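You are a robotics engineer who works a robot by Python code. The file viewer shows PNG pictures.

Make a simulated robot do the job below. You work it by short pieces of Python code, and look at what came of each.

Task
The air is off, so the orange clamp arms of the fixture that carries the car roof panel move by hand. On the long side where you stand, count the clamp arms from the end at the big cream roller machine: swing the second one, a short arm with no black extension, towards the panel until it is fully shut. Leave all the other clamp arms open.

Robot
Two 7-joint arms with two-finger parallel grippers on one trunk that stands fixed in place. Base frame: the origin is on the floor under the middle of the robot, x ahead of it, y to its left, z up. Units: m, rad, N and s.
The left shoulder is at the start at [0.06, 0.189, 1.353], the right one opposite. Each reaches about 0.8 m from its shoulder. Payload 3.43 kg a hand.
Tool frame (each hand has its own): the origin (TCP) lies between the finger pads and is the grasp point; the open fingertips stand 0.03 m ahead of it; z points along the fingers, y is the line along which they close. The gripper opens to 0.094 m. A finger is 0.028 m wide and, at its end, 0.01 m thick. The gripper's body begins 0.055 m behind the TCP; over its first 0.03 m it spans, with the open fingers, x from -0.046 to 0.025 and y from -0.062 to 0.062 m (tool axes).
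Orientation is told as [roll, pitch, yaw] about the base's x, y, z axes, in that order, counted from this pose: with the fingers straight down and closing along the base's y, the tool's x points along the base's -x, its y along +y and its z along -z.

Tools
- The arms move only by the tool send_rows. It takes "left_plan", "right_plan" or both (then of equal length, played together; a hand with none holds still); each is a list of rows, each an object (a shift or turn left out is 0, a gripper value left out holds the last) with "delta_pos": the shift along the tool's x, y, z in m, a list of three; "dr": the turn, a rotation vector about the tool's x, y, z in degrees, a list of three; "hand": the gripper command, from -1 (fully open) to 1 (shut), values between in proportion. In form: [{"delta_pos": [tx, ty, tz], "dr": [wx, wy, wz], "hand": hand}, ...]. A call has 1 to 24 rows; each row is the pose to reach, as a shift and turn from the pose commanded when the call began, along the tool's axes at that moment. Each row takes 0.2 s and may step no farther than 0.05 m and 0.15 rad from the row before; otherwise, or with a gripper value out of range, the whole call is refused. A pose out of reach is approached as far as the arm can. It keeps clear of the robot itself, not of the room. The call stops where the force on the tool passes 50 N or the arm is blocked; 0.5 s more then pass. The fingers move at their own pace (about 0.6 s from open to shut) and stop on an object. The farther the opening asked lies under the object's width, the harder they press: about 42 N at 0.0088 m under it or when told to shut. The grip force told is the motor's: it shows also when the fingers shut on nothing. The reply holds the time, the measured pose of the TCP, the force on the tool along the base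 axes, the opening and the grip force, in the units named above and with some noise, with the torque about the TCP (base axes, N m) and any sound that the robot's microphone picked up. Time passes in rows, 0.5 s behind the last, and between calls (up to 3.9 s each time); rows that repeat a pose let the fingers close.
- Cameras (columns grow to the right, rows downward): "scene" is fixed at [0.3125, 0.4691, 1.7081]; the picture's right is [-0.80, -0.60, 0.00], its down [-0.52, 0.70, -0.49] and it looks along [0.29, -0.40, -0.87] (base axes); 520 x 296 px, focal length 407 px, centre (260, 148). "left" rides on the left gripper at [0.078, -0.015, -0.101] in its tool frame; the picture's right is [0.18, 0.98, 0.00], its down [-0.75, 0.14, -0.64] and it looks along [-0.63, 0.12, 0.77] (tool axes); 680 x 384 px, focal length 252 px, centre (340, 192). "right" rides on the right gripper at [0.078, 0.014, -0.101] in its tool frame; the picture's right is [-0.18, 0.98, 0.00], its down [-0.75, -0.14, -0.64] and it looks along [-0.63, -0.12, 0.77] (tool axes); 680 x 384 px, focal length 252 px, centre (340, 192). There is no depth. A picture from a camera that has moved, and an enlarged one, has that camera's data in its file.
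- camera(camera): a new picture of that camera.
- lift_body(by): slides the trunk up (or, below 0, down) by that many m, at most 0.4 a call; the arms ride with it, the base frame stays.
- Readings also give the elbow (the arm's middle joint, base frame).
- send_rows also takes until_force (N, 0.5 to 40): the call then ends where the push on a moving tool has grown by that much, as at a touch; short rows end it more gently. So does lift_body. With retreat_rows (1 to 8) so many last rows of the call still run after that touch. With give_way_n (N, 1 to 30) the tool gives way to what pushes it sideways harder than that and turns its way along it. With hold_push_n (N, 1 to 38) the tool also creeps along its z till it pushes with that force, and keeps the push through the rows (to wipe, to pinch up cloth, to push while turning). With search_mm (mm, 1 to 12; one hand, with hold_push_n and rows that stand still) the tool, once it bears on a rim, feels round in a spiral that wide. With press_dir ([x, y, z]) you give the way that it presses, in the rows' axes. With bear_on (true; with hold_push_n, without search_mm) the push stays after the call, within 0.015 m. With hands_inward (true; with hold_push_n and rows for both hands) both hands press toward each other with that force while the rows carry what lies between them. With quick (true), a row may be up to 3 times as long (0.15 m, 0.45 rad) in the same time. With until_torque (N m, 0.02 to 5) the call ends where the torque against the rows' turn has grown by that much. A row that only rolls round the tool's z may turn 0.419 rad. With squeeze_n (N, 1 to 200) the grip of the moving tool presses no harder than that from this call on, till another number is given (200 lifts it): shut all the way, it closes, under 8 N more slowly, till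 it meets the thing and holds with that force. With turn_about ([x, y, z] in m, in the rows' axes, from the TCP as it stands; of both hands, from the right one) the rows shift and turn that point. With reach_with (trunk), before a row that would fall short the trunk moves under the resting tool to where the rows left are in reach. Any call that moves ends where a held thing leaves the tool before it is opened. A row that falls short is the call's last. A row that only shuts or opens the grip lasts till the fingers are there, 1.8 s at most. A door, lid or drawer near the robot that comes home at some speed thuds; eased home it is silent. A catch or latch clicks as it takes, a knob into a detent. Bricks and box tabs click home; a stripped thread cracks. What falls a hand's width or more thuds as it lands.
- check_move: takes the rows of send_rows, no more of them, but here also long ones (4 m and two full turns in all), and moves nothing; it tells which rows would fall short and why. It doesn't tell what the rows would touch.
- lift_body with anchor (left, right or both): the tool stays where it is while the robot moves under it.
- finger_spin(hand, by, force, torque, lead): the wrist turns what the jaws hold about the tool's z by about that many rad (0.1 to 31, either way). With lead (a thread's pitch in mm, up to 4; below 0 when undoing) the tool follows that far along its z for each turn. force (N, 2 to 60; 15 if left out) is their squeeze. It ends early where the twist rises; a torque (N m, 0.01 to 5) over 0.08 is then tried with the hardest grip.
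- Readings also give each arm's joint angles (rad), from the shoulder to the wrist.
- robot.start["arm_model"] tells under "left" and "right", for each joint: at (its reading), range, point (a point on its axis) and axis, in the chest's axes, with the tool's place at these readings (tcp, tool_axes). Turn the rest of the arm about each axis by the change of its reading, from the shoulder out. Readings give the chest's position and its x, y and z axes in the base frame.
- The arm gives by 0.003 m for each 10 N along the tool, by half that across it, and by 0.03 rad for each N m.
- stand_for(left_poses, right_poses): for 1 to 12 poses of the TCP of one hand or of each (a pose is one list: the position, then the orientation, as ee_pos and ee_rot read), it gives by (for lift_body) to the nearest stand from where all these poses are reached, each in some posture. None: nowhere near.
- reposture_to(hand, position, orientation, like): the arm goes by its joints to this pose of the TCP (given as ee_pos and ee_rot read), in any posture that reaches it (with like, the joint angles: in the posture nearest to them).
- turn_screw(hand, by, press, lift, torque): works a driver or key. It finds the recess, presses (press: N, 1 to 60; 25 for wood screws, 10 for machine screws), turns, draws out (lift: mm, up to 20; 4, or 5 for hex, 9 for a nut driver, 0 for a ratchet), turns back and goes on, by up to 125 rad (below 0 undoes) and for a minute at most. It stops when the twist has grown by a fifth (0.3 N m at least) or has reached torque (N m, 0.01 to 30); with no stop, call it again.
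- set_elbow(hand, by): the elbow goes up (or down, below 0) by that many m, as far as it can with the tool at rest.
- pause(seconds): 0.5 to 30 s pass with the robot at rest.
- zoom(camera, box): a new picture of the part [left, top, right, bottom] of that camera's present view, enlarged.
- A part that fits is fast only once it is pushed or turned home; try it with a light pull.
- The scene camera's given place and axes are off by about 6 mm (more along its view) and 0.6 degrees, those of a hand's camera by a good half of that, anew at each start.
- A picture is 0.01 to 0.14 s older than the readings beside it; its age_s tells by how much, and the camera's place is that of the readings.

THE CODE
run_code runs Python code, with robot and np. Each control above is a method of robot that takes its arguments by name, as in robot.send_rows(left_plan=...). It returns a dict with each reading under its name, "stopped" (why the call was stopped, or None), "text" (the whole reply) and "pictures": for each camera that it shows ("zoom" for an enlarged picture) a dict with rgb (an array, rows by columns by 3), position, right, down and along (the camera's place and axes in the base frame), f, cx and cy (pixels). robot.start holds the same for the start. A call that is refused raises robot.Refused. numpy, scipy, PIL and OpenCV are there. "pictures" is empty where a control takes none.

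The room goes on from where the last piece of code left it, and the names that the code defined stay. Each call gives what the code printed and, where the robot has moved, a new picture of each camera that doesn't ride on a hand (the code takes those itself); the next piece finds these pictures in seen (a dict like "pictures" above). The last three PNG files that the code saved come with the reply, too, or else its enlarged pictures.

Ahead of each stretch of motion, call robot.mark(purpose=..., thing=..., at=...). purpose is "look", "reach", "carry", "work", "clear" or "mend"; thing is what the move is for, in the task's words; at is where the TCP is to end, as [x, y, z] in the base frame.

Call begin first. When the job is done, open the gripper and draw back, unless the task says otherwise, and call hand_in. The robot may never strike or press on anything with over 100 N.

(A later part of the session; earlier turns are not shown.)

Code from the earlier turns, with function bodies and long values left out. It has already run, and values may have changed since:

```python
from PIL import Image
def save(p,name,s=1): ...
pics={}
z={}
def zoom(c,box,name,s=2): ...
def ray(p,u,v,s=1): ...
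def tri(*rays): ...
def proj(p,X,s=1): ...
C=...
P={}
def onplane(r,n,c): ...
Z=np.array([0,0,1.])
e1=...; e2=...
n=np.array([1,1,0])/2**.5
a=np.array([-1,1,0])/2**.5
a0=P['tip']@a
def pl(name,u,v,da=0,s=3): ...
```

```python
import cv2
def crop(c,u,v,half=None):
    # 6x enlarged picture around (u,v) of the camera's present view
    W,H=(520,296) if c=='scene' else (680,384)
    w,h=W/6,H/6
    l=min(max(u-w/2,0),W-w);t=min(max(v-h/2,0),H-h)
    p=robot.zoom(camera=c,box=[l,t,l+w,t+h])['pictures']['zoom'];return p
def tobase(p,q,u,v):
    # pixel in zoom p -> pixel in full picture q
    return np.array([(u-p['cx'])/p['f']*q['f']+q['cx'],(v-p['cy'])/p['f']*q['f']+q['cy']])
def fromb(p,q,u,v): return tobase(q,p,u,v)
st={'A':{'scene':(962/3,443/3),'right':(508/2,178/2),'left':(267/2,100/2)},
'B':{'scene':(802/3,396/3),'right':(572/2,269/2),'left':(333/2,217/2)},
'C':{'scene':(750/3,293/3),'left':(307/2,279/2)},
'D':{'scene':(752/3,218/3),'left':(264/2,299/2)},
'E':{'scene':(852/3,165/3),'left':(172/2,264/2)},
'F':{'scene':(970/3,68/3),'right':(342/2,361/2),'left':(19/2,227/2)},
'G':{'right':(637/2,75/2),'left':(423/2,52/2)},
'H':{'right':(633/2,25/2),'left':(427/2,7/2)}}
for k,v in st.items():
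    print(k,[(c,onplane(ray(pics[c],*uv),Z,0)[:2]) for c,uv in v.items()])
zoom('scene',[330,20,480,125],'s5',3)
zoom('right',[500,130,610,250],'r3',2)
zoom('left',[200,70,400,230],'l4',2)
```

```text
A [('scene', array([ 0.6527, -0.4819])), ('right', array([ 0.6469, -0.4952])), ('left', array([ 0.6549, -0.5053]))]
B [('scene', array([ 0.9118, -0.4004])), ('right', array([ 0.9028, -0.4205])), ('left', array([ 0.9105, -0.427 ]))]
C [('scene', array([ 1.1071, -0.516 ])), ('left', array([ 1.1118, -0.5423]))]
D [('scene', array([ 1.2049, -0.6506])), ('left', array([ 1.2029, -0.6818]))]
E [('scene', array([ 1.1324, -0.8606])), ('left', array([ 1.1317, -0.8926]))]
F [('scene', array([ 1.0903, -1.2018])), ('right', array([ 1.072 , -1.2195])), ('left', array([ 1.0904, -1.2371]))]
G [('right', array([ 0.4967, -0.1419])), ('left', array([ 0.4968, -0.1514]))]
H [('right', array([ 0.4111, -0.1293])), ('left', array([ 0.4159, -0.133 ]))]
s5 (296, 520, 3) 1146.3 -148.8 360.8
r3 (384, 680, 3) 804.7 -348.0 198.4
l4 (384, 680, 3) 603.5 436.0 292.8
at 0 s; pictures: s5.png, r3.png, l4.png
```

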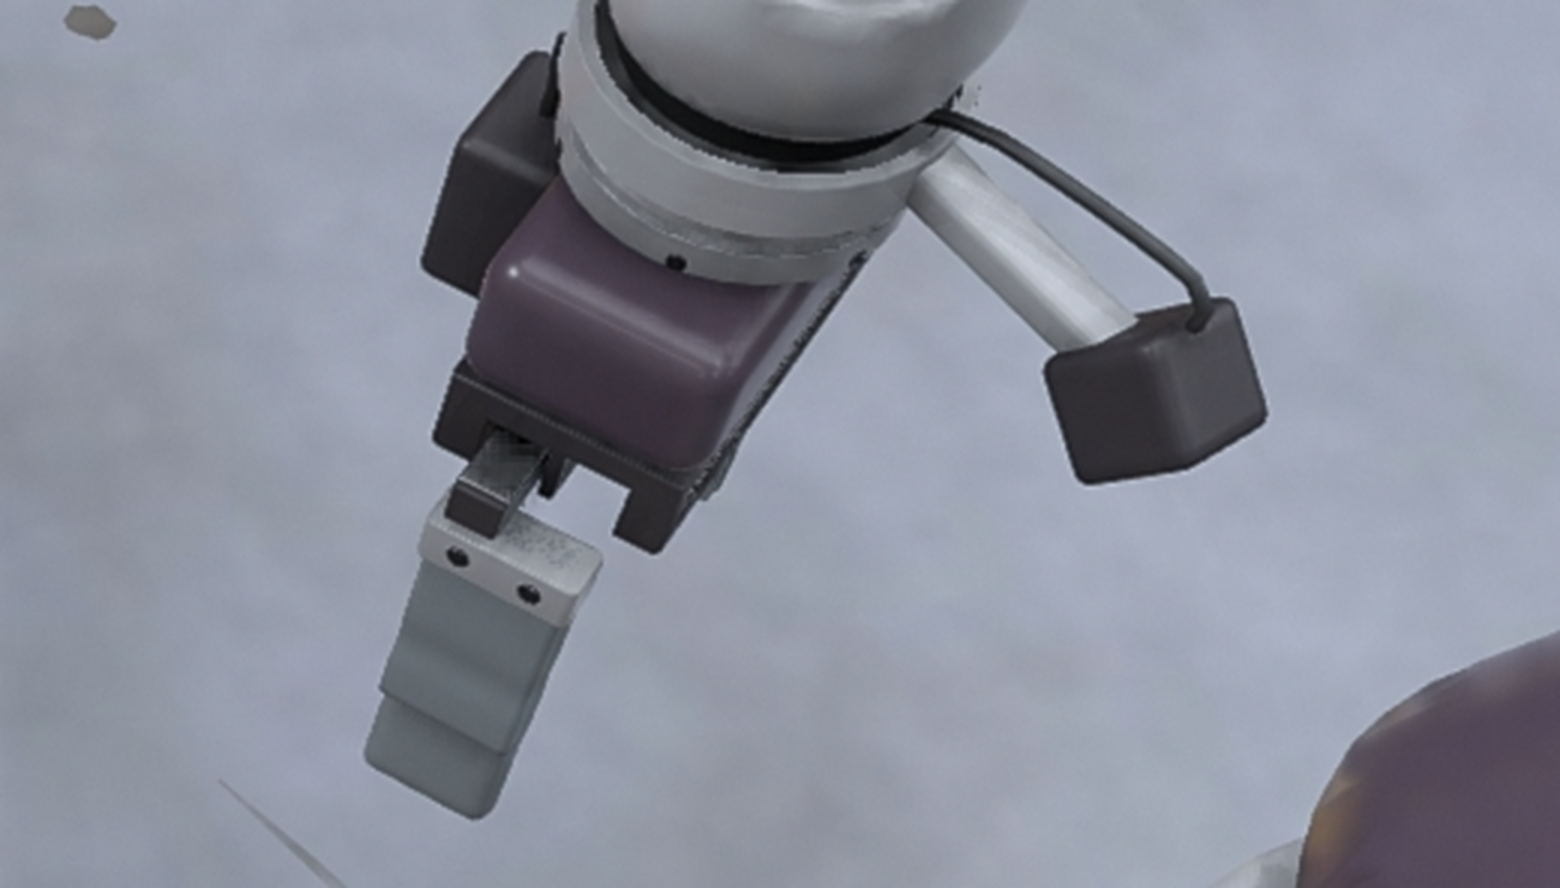

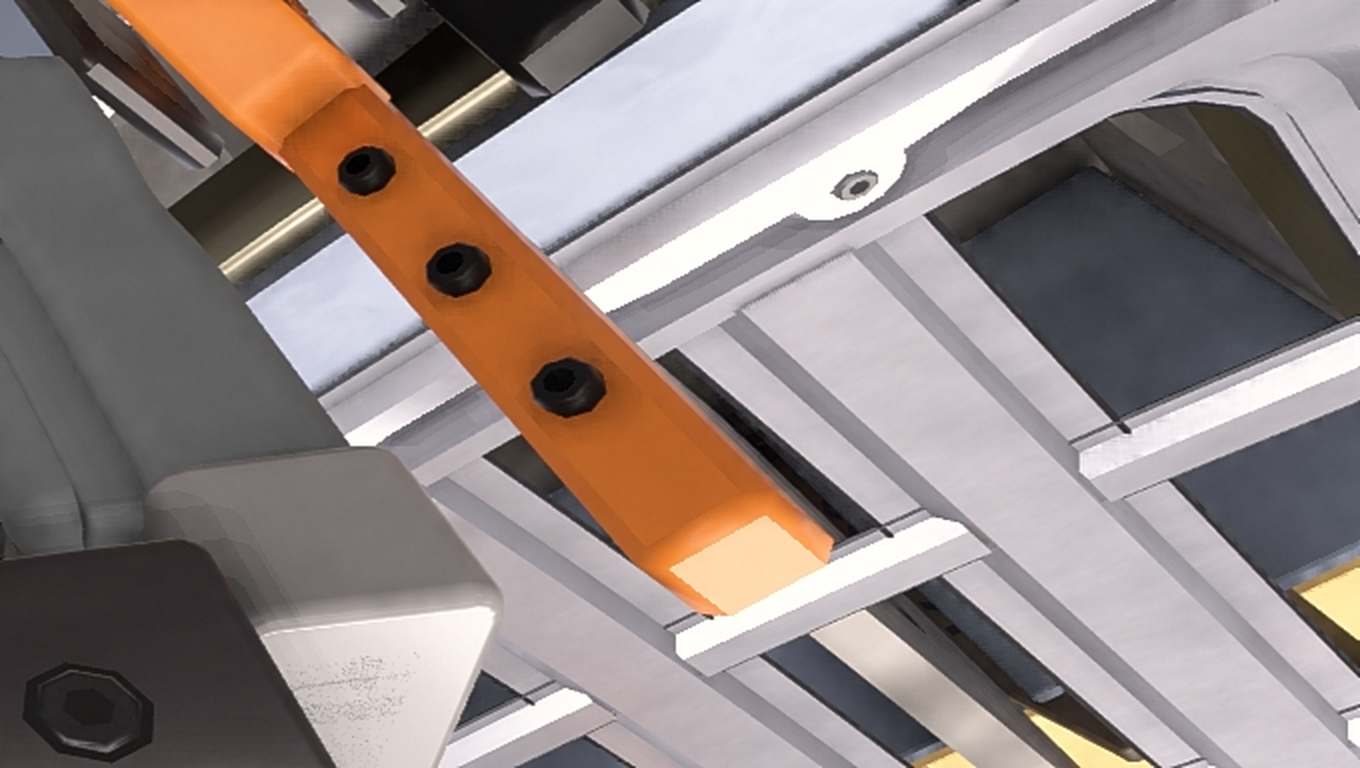

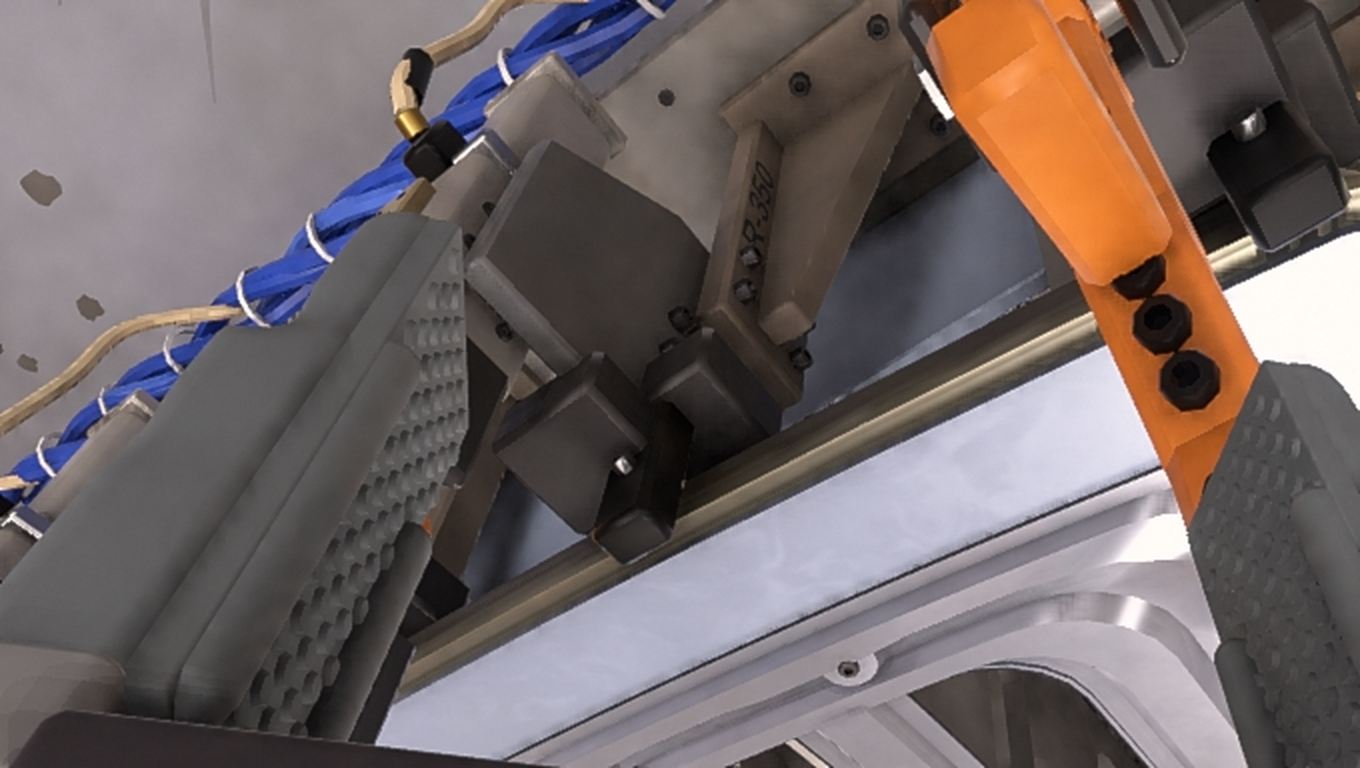

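```python
from scipy.optimize import least_squares
from scipy.spatial.transform import Rotation as Rot
R0=np.diag([-1.,1,-1])
def toolR(rpy): return Rot.from_euler('xyz',rpy).as_matrix()@R0
def camR(p):
    M=np.array([p['right'],p['down'],p['along']]).T
    U,_,Vt=np.linalg.svd(M);return U@Vt
obs=[] # (point, camera, picture, u, v, sigma in px of picture)
def add(k,c,p,u,v,s=1,sig=0.5): obs.append((k,c,p,u/s,v/s,sig*p['f']/pics[c]['f']))
for k,v in st.items():
    for c,uv in v.items(): add('fl'+k,c,pics[c],*uv,1,0.6)
for k,((nn,u,v),(u2,v2)) in C.items():
    if k in('heel','brass'): continue
    sg={'piv':1.5,'tip':.7,'blocktop':1}.get(k,.7)
    add(k,'scene',z[nn],u,v,3,sg);add(k,'right',z['r2'],u2,v2,2,sg)
add('screw','left',z['l4'],624,464,2);add('blocktop','left',z['l4'],634,536,2,1)
add('rivet','scene',z['s1'],54,247,1);add('rivet','right',z['r3'],857,185,2);add('rivet','left',z['l4'],848,669,2)
Rr=toolR(robot.start['right_ee_rot'])
known={'ftip':np.array(robot.start['right_ee_pos'])+Rr@[0,.056,.029]}
add('ftip','scene',z['s5'],422,790,3,1.0)
cal={c:np.zeros(6) for c in pics}
def corr(p,c,x=None):
    x=cal[c] if x is None else x
    M=camR(p);M2=M@Rot.from_rotvec(x[3:]).as_matrix()
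    q=dict(p);q['position']=np.array(p['position'])+M@x[:3];q['right'],q['down'],q['along']=M2.T;return q
def bundle(verbose=True):
    names=sorted({o[0] for o in obs}-set(known))
    X0=[]
    for k in names:
        rs=[ray(o[2],o[3],o[4]) for o in obs if o[0]==k]
        X0.append(tri(*rs)[0])
    cams=['scene','left','right']
    def res(x):
        r=[];cx={c:x[6*i:6*i+6] for i,c in enumerate(cams)}
        X=dict(zip(names,x[18:].reshape(-1,3)));X.update(known)
        for k,c,p,u,v,sg in obs: r+=list((proj(corr(p,c,cx[c]),X[k])-[u,v])/sg)
        for k in names:
            if k.startswith('fl'): r.append(X[k][2]/.001)
        for c in cams:
            f=1 if c=='scene' else .55
            r+=list(cx[c]/(f*np.array([.004,.004,.007,.007,.007,.007])))
        return np.array(r)
    s=least_squares(res,np.r_[np.zeros(18),np.ravel(X0)],loss='soft_l1',x_scale=.01)
    cov=np.linalg.inv(s.jac.T@s.jac);sd=np.sqrt(np.diag(cov))
    for i,c in enumerate(cams): cal[c]=s.x[6*i:6*i+6];print(c,cal[c])
    X=dict(zip(names,s.x[18:].reshape(-1,3)))
    for i,k in enumerate(names):
        if not k.startswith('fl'): print(k,X[k],'n %.4f a %.4f'%(X[k]@n,X[k]@a),'sd',sd[18+3*i:21+3*i])
    rr=s.fun[:2*len(obs)].reshape(-1,2)
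    print('rms',rr.std(),[(o[0],o[1],np.round(e,1)) for o,e in zip(obs,rr) if np.abs(e).max()>1.5])
    return X
X=bundle()
a0=X['tip']@a
def pl(name,u,v,da=0,s=3,c='scene'):
    Y=onplane(ray(corr(z[name],c),u,v,s),a,a0+da);return np.array([Y@n,Y[2]])
for k,(u,v,da) in dict(pin_tip=(255,392,0),pin_c=(300,392,0),pin_base=(540,305,0),top_in=(612,200,.012),top_out=(765,185,.012),bot_in=(690,598,.012),bot_out=(833,530,.012),plate_top=(555,255,.015),plate_bot=(620,495,.015),heel1=(1112,610,.015),heel2=(915,550,.015)).items():
    print(k,pl('s2',u,v,da))
# widths from the right camera, on the arm's back face
for u,v in [(430,335),(505,220),(625,565),(735,445)]:
    Y=onplane(ray(corr(z['r3'],'right'),u,v,2),n,X['tip']@n-.011);print(Y@a,Y[2])
# panel edge: scene ray against the plane through the right camera's edge line
q=corr(z['r2'],'right');r1=ray(q,465,445,2);r2=ray(q,1130,0,2);N=np.cross(r1[1],r2[1])
for u,v in [(218,20),(238,450),(258,870)]:
    Y=onplane(ray(corr(z['s2'],'scene'),u,v,3),N,N@r1[0]);print('edge',Y@n,Y@a,Y[2])
```

```text
scene [-0.0006 -0.0054  0.0136  0.0042  0.0065  0.0077]
left [ 0.001  -0.0007 -0.0001  0.0004  0.0022  0.0017]
right [ 0.0004 -0.     -0.0012 -0.0021  0.0008 -0.0042]
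b1 [0.5858 0.1986 0.9834] n 0.5546 a -0.2738 sd [0.0027 0.0021 0.0032]
b2 [0.5858 0.1986 0.9421] n 0.5547 a -0.2738 sd [0.0028 0.0022 0.0035]
b3 [0.5856 0.1983 0.9011] n 0.5543 a -0.2739 sd [0.0029 0.0022 0.0037]
blocktop [0.6223 0.3126 0.8073] n 0.6611 a -0.2190 sd [0.0037 0.0027 0.0047]
piv [0.5587 0.2253 0.8148] n 0.5544 a -0.2357 sd [0.0039 0.0033 0.0064]
rivet [0.7065 0.4315 0.7879] n 0.8046 a -0.1944 sd [0.0042 0.0032 0.0046]
screw [0.6114 0.3    0.7616] n 0.6445 a -0.2202 sd [0.0034 0.0025 0.0045]
tip [0.6005 0.2125 1.0243] n 0.5749 a -0.2743 sd [0.0028 0.0022 0.0031]
rms 0.35147091740948244 []
pin_tip [0.66   0.9488]
pin_c [0.6522 0.9462]
pin_base [0.6056 0.9675]
top_in [0.5876 1.0257]
top_out [0.5619 1.0235]
bot_in [0.59   0.8536]
bot_out [0.5596 0.8769]
plate_top [0.5988 1.0146]
plate_bot [0.5981 0.9142]
heel1 [0.5049 0.8223]
heel2 [0.5441 0.8682]
-0.28771743983580655 0.9463257382699891
-0.26131393111241974 0.9316715413138292
-0.2882678506573215 1.0186312624977865
-0.26111900814439976 1.008514958420813
edge 0.6884560504040467 -0.4603003814537498 0.7732770753127971
edge 0.6886813638262241 -0.3437221636390897 0.7821319276217267
edge 0.6887630376245757 -0.24268718678160445 0.7899158179953896
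at 0 s; pictures: none, as the robot has not moved
```

```python
def Rt(p):
    p=np.radians(p);zt=np.cos(p)*n-np.sin(p)*Z;return np.array([np.cross(a,zt),a,zt]).T
def rpy(R): return Rot.from_matrix(R@R0.T).as_euler('xyz')
piv=np.array([0.5545,0.815]);a0=-0.2742;g0=np.array([0.0205,0.180]);GO=0.014
def Gpt(th,g=None):
    g=g0 if g is None else g
    t=np.radians(th);q=piv+[g[0]*np.cos(t)+g[1]*np.sin(t),-g[0]*np.sin(t)+g[1]*np.cos(t)]
    return q[0]*n+a0*a+q[1]*Z
def pose(th,p):
    R=Rt(p);return Gpt(th)-GO*R[:,2],R
def L(pr): return list(map(float,np.r_[pr[0],rpy(pr[1])]))
for ps in [[(0,40),(30,48),(60,56)],[(0,40),(30,48),(60,56),(72,58)],[(0,35),(60,50),(72,53)]]:
    r=robot.stand_for(left_poses=[L(pose(*q)) for q in ps]);print(r['text'])
# own IK, to see joint margins and the distance to the right arm
M=robot.start['arm_model']
def fk(side,q):
    m=M[side];T=np.eye(4);pts=[]
    for i in range(7):
        ax=np.array(m['axis'][i]);pt=np.array(m['point'][i]);pts.append(T[:3,:3]@pt+T[:3,3])
        R=Rot.from_rotvec(ax/np.linalg.norm(ax)*(q[i]-m['at'][i])).as_matrix();A=np.eye(4);A[:3,:3]=R;A[:3,3]=pt-R@pt;T=T@A
    return T[:3,:3]@m['tcp']+T[:3,3],T[:3,:3]@np.array(m['tool_axes']).T,np.array(pts)
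ch=np.array(robot.start['chest position'])
def ik(p,R,dz,q0):
    rg=np.array(M['left']['range'])
    def f(q):
        t,Rq,_=fk('left',q);return np.r_[(t+ch+[0,0,dz]-p)*100,Rot.from_matrix(Rq.T@R).as_rotvec()*20,(q-q0)*.02]
    s=least_squares(f,np.clip(q0,rg[:,0]+1e-3,rg[:,1]-1e-3),bounds=rg.T);return s.x,np.linalg.norm(s.fun[:3])/100
rp=fk('right',M['right']['at'])[2]
for dz in [-.15,-.2,-.25]:
    q=np.array([-.2,.5,.5,1.2,1.,-.8,.5])
    for th,p in [(0,40),(30,48),(60,56),(72,58)]:
        q,e=ik(*pose(th,p),dz,q);pts=fk('left',q)[2];print(dz,th,np.round(q,2),round(e,4),'wrist dist',round(np.linalg.norm(pts[5]-rp[5]),3))
print('C1 pivot',onplane(ray(pics['left'],790,115,2),Z,.815))
```

```text
by: -0.3
by: None
by: -0.3
-0.15 0 [-0.22  0.76  0.38  1.48  1.51 -0.7  -0.7 ] 0.0 wrist dist 0.157
-0.15 30 [-0.03  1.04  0.17  1.23  1.83 -0.53 -1.2 ] 0.0 wrist dist 0.262
-0.15 60 [ 0.07  1.5  -0.06  0.77  2.42 -0.59 -1.89] 0.0 wrist dist 0.357
-0.15 72 [ 0.09  1.86 -0.21  0.34  2.64 -0.77 -2.16] 0.0011 wrist dist 0.384
-0.2 0 [-0.22  0.65  0.34  1.53  1.62 -0.7  -0.85] 0.0 wrist dist 0.148
-0.2 30 [-0.03  0.94  0.15  1.28  1.96 -0.56 -1.34] 0.0 wrist dist 0.254
-0.2 60 [ 0.07  1.35 -0.04  0.87  2.44 -0.6  -1.92] 0.0 wrist dist 0.343
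-0.2 72 [ 0.09  1.55 -0.11  0.66  2.57 -0.68 -2.07] 0.0 wrist dist 0.368
-0.25 0 [-0.22  0.56  0.3   1.56  1.75 -0.72 -1.02] 0.0 wrist dist 0.154
-0.25 30 [-0.03  0.84  0.13  1.29  2.09 -0.6  -1.5 ] 0.0 wrist dist 0.255
-0.25 60 [ 0.07  1.23 -0.02  0.92  2.5  -0.65 -1.98] 0.0 wrist dist 0.336
-0.25 72 [ 0.09  1.39 -0.07  0.76  2.59 -0.7  -2.09] 0.0 wrist dist 0.357
C1 pivot [0.3321 0.4613 0.815 ]
at 0 s; pictures: scene
```

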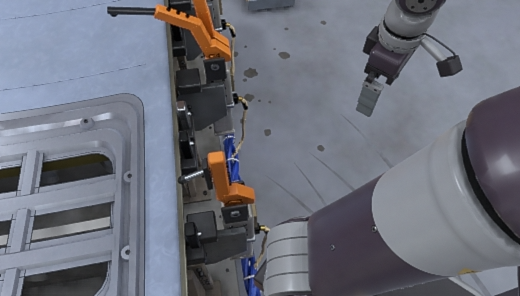

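```python
def rows_from(p0,Rc,poses,hands=None):
    out=[]
    for i,(p,R) in enumerate(poses):
        r={'delta_pos':list(map(float,Rc.T@(p-p0))),'dr':list(map(float,np.degrees(Rot.from_matrix(Rc.T@R).as_rotvec())))}
        if hands is not None and hands[i] is not None: r['hand']=float(hands[i])
        out.append(r)
    return out
cur=(np.array(robot.start['left_ee_pos']),toolR(robot.start['left_ee_rot']))
for dz in [.18,.22,.26,.30]:
    ps=[pose(0,40)]+[pose(t,p) for t,p in [(0,40),(15,43),(30,46),(45,48),(60,50),(66,51),(72,52)]]
    ps[0]=(ps[0][0]-.035*ps[0][1][:,2],ps[0][1])
    ps=[(p+[0,0,dz],R) for p,R in ps]
    print(dz,robot.check_move(left_plan=rows_from(*cur,ps))['text'])
for e in [(60,50),(66,50),(72,50),(60,45)]:
    print(e,robot.stand_for(left_poses=[L(pose(0,40)),L(pose(*e))])['text'])
```

```text
0.18 every row is in reach
0.22 every row is in reach
0.26 every row is in reach
0.3 every row is in reach
(60, 50) by: -0.3
(66, 50) by: -0.3
(72, 50) by: -0.3
(60, 45) by: -0.3
at 0 s; pictures: scene
```

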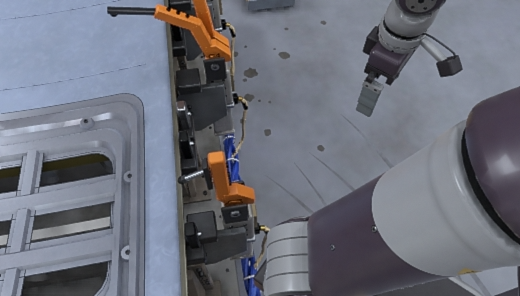

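```python
DZ=0.20
pg,Rg=pose(0,40);p1=pg+[0,0,DZ]
ss=lambda t:(lambda u:u*u*(3-2*u))(np.clip(t,0,1))
def path1(N=18,lag=0.2):
    out=[]
    for i in range(1,N+1):
        t=i/N;s=ss(t);sp=ss((t-lag)/(1-lag))
        p=cur[0]+(p1-cur[0])*s
        R=toolR([0,-np.radians(50)*sp,np.radians(45)*s])
        out.append((p,R))
    return out
print(rpy(Rg),p1)
for lag in [0,.3]:
    q=np.array(M['left']['at']);print(lag)
    for p,R in path1(18,lag):
        q,e=ik(p,R,0,q);pts=fk('left',q)[2];print(np.round(q,2),round(e,4),round(np.linalg.norm(pts[5]-rp[5]),3))
    print(robot.check_move(left_plan=rows_from(*cur,path1(18,lag)))['text'])
```

```text
[ 0.     -0.8727  0.7854] [0.5929 0.2051 1.204 ]
0
[ 0.59  0.33  0.41  1.96  0.01  0.44 -0.59] 0.0 0.415
[ 0.58  0.32  0.41  1.96  0.04  0.42 -0.58] 0.0 0.41
[ 0.55  0.32  0.42  1.96  0.08  0.39 -0.57] 0.0 0.403
[ 0.52  0.31  0.42  1.97  0.13  0.35 -0.54] 0.0 0.392
[ 0.47  0.3   0.43  1.97  0.18  0.3  -0.5 ] 0.0 0.378
[ 0.42  0.29  0.43  1.97  0.21  0.23 -0.42] 0.0 0.361
[ 0.36  0.3   0.42  1.98  0.18  0.16 -0.27] 0.0 0.341
[ 0.29  0.23  0.54  1.89 -0.13  0.11  0.17] 0.0 0.319
[ 0.21  0.03  0.92  1.61 -0.48  0.17  0.64] 0.0 0.294
[ 0.13 -0.09  1.18  1.38 -0.69  0.25  0.97] 0.0 0.268
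[ 0.05 -0.14  1.34  1.18 -0.85  0.34  1.22] 0.0 0.242
[-0.02 -0.12  1.43  1.02 -0.96  0.43  1.42] 0.0 0.217
[-0.08 -0.06  1.46  0.89 -1.04  0.52  1.57] 0.0 0.195
[-0.13  0.02  1.46  0.78 -1.1   0.6   1.67] 0.0 0.176
[-0.17  0.1   1.44  0.7  -1.13  0.67  1.74] 0.0 0.163
[-0.2   0.17  1.41  0.64 -1.15  0.73  1.79] 0.0 0.154
[-0.21  0.21  1.39  0.61 -1.16  0.77  1.81] 0.0 0.149
[-0.22  0.23  1.38  0.59 -1.17  0.78  1.82] 0.0 0.147
every row is in reach
0.3
[ 0.59  0.33  0.41  1.95  0.    0.45 -0.58] 0.0 0.415
[ 0.57  0.34  0.41  1.94  0.    0.46 -0.54] 0.0 0.41
[ 0.53  0.35  0.4   1.93  0.    0.47 -0.48] 0.0 0.402
[ 0.49  0.36  0.39  1.9   0.    0.49 -0.39] 0.0 0.391
[ 0.44  0.38  0.37  1.87  0.    0.52 -0.3 ] 0.0 0.38
[ 0.39  0.41  0.35  1.83  0.    0.55 -0.19] 0.0 0.367
[ 0.34  0.42  0.34  1.8   0.01  0.54 -0.09] 0.0 0.352
[ 0.29  0.42  0.34  1.79 -0.01  0.5   0.04] 0.0 0.335
[ 0.23  0.42  0.35  1.77 -0.06  0.43  0.22] 0.0 0.315
[ 0.17  0.41  0.38  1.75 -0.21  0.36  0.48] 0.0 0.291
[ 0.1   0.36  0.49  1.67 -0.47  0.33  0.85] 0.0 0.266
[ 0.03  0.29  0.67  1.52 -0.76  0.35  1.24] 0.0 0.239
[-0.04  0.25  0.83  1.37 -0.98  0.42  1.54] 0.0 0.213
[-0.1   0.25  0.92  1.25 -1.14  0.5   1.75] 0.0 0.189
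[-0.15  0.28  0.96  1.15 -1.23  0.59  1.9 ] 0.0 0.171
[-0.19  0.31  0.98  1.08 -1.29  0.66  1.98] 0.0 0.158
[-0.21  0.35  0.98  1.04 -1.32  0.71  2.03] 0.0 0.15
[-0.22  0.36  0.98  1.02 -1.33  0.73  2.05] 0.0 0.147
every row is in reach
at 0 s; pictures: scene
```

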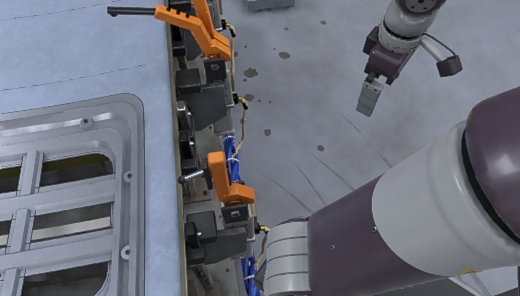

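```python
robot.mark(purpose='reach',thing='second clamp arm',at=list(map(float,p1)))
r=robot.send_rows(left_plan=rows_from(*cur,path1(18,.3)))
print(r['text'])
pl1=robot.camera(camera='left')['pictures']['left'];save(pl1,'l_a.png',2)
pr1=robot.camera(camera='right')['pictures']['right'];save(pr1,'r_a.png',2)
ps1=robot.camera(camera='scene')['pictures']['scene'];save(ps1,'s_a.png',3)
```

```text
time: 4.0
left_ee_pos: [0.5921, 0.2043, 1.205]
left_ee_rot: [0.006, -0.875, 0.782]
left_wrist_force: [0.2, -0.2, -0.1]
left_wrist_torque: [0.01, 0.01, 0.0]
left_grip_width: 0.0942
left_grip_force: 0.0
left_joint angles: [-0.227, 0.379, 0.906, 1.108, -1.365, 0.73, 2.093]
left_elbow: [0.276, 0.1406, 1.5102]
right_ee_pos: [0.4122, -0.0335, 1.1344]
right_ee_rot: [-0.002, 0.002, -0.001]
right_wrist_force: [0.0, -0.7, 0.3]
right_wrist_torque: [0.0, -0.05, -0.01]
right_grip_width: 0.094
right_grip_force: 0.1
right_joint angles: [-0.417, 0.384, 0.63, 1.581, -0.002, 0.545, 0.417]
right_elbow: [0.2538, -0.1029, 1.5537]
left joints allow a turn about the tool's z of: [5.236, -1.396]
trunk travel left (down, up): [-0.925, 0.065]
chest position: [0.0024, 0.0006, 1.3516]
chest axes: [[1.0, 0.0, -0.002], [0.0, 1.0, -0.0002], [0.002, 0.0002, 1.0]]
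at 4 s; pictures: scene, l_a.png, r_a.png, s_a.png
```

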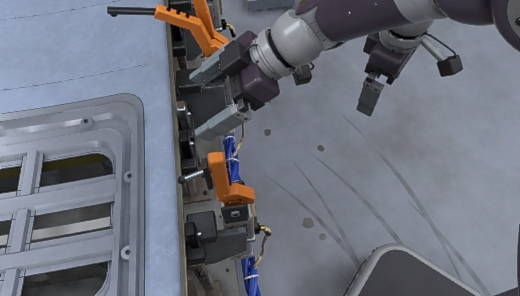

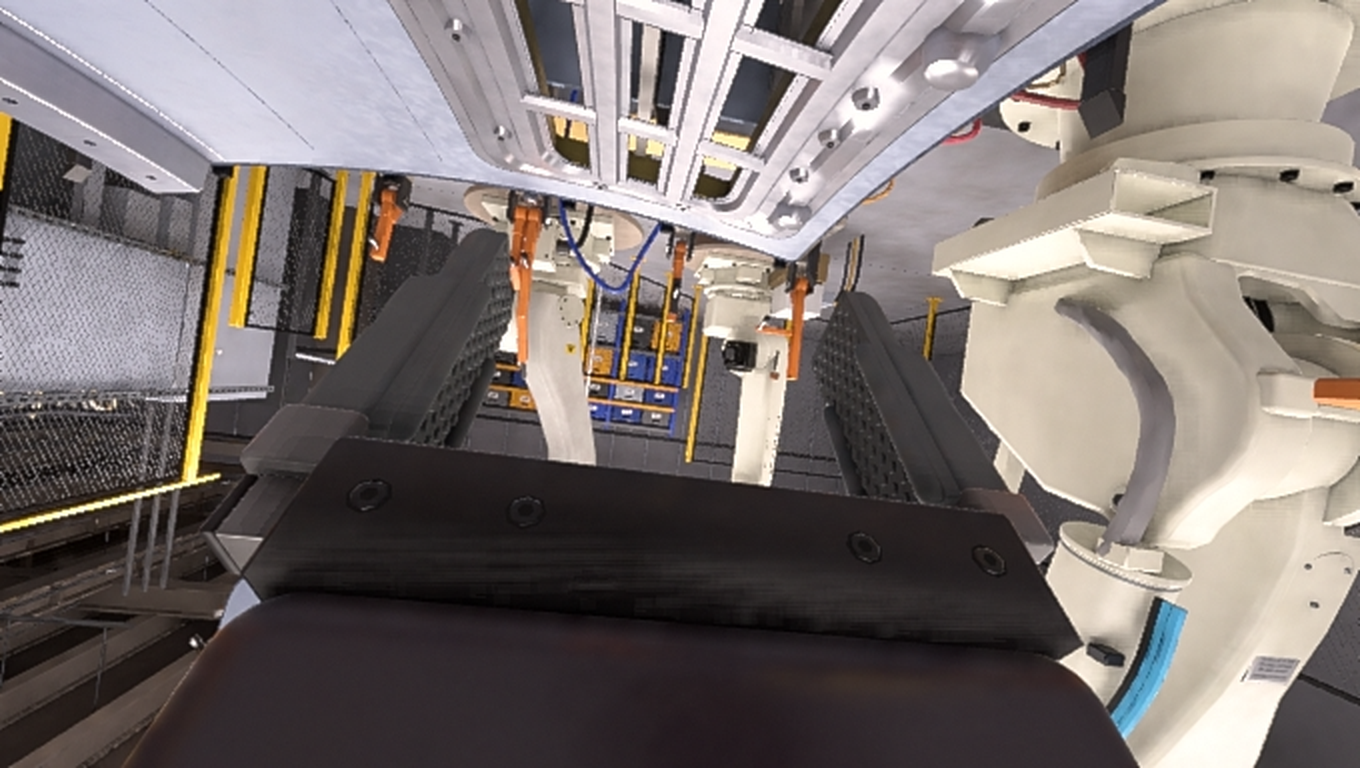

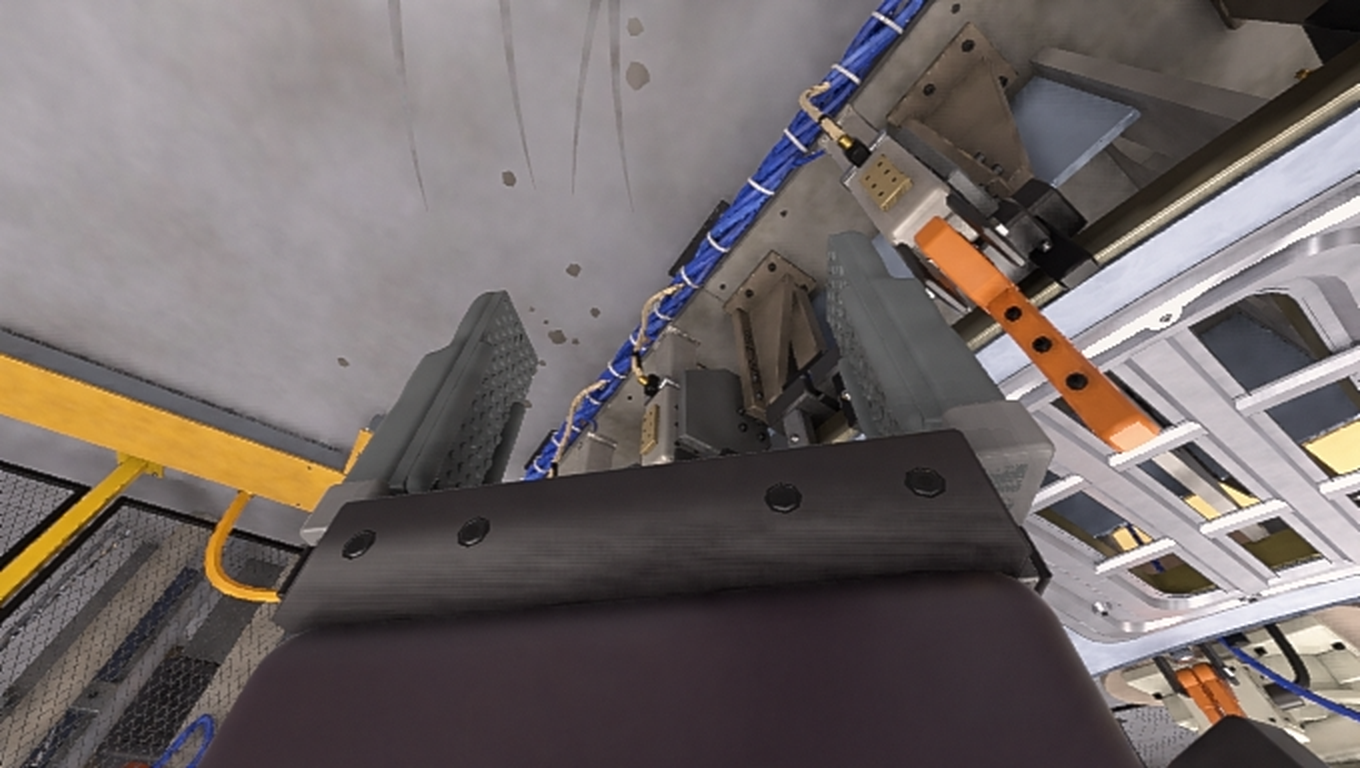

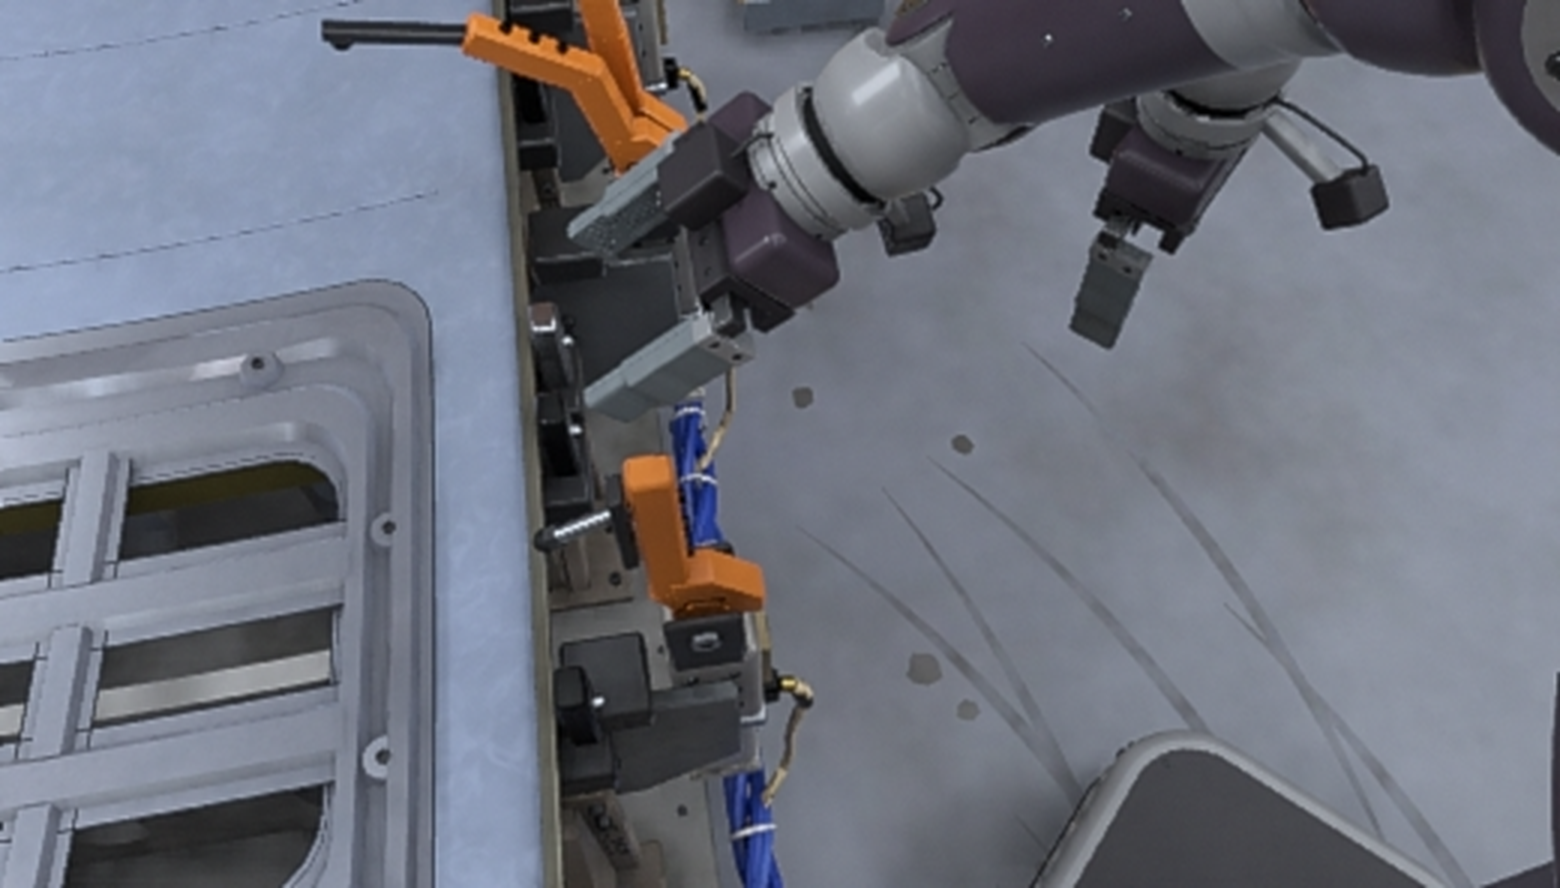

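```python
ps_=np.array(r['left_ee_pos']);Rs_=toolR(r['left_ee_rot'])
q=zoom('scene',[170,55,300,150],'s6',3)
im=Image.open('s6.png');from PIL import ImageDraw
d=ImageDraw.Draw(im)
for y in [.047,.057,-.047,-.057]:
    for x in [-.014,.014]:
        u,v=proj(corr(q,'scene'),ps_+Rs_@[x,y,.03],3);d.ellipse([u-3,v-3,u+3,v+3],fill='red')
im.save('s6.png')
```

```text
s6 (296, 520, 3) 1267.0 337.9 289.8
at 4 s; pictures: s6.png
```

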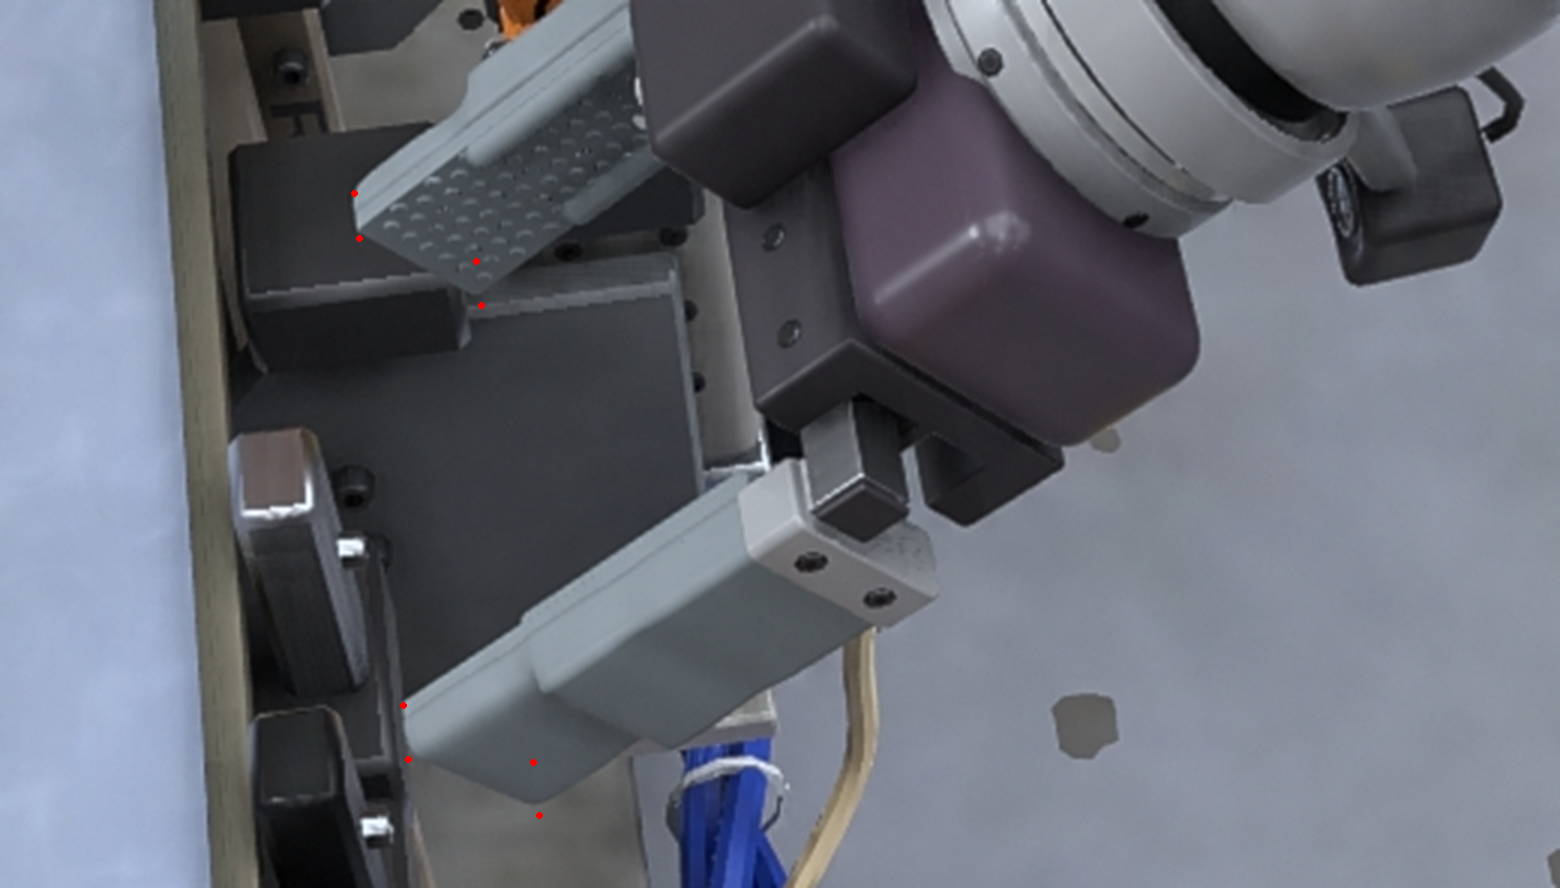

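```python
robot.mark(purpose='reach',thing='second clamp arm',at=list(map(float,pg)))
r=robot.lift_body(by=-DZ)
print(r['text'])
pl2=robot.camera(camera='left')['pictures']['left'];save(pl2,'l_b.png',2)
pr2=robot.camera(camera='right')['pictures']['right'];save(pr2,'r_b.png',2)
ps2=robot.camera(camera='scene')['pictures']['scene'];save(ps2,'s_b.png',3);print(ps2['position'])
```

```text
time: 7.0
left_ee_pos: [0.5922, 0.2039, 1.0065]
left_ee_rot: [0.004, -0.875, 0.782]
left_wrist_force: [-0.3, -0.2, -0.2]
left_wrist_torque: [-0.02, 0.0, -0.01]
left_grip_width: 0.0942
left_grip_force: 0.1
left_joint angles: [-0.227, 0.386, 0.897, 1.114, -1.368, 0.728, 2.096]
left_elbow: [0.2764, 0.1381, 1.3113]
right_ee_pos: [0.4131, -0.0344, 0.9355]
right_ee_rot: [-0.002, 0.002, 0.001]
right_wrist_force: [1.4, 1.0, 0.0]
right_wrist_torque: [0.01, 0.02, -0.01]
right_grip_width: 0.094
right_grip_force: 0.0
right_joint angles: [-0.417, 0.379, 0.648, 1.569, -0.002, 0.548, 0.417]
right_elbow: [0.2537, -0.1032, 1.3567]
trunk travel left (down, up): [-0.725, 0.265]
chest position: [0.0017, 0.0003, 1.154]
chest axes: [[1.0, 0.0, -0.0016], [0.0, 1.0, -0.0002], [0.0016, 0.0002, 1.0]]
[0.3125 0.4691 1.7081]
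at 7 s; pictures: scene, l_b.png, r_b.png, s_b.png
```

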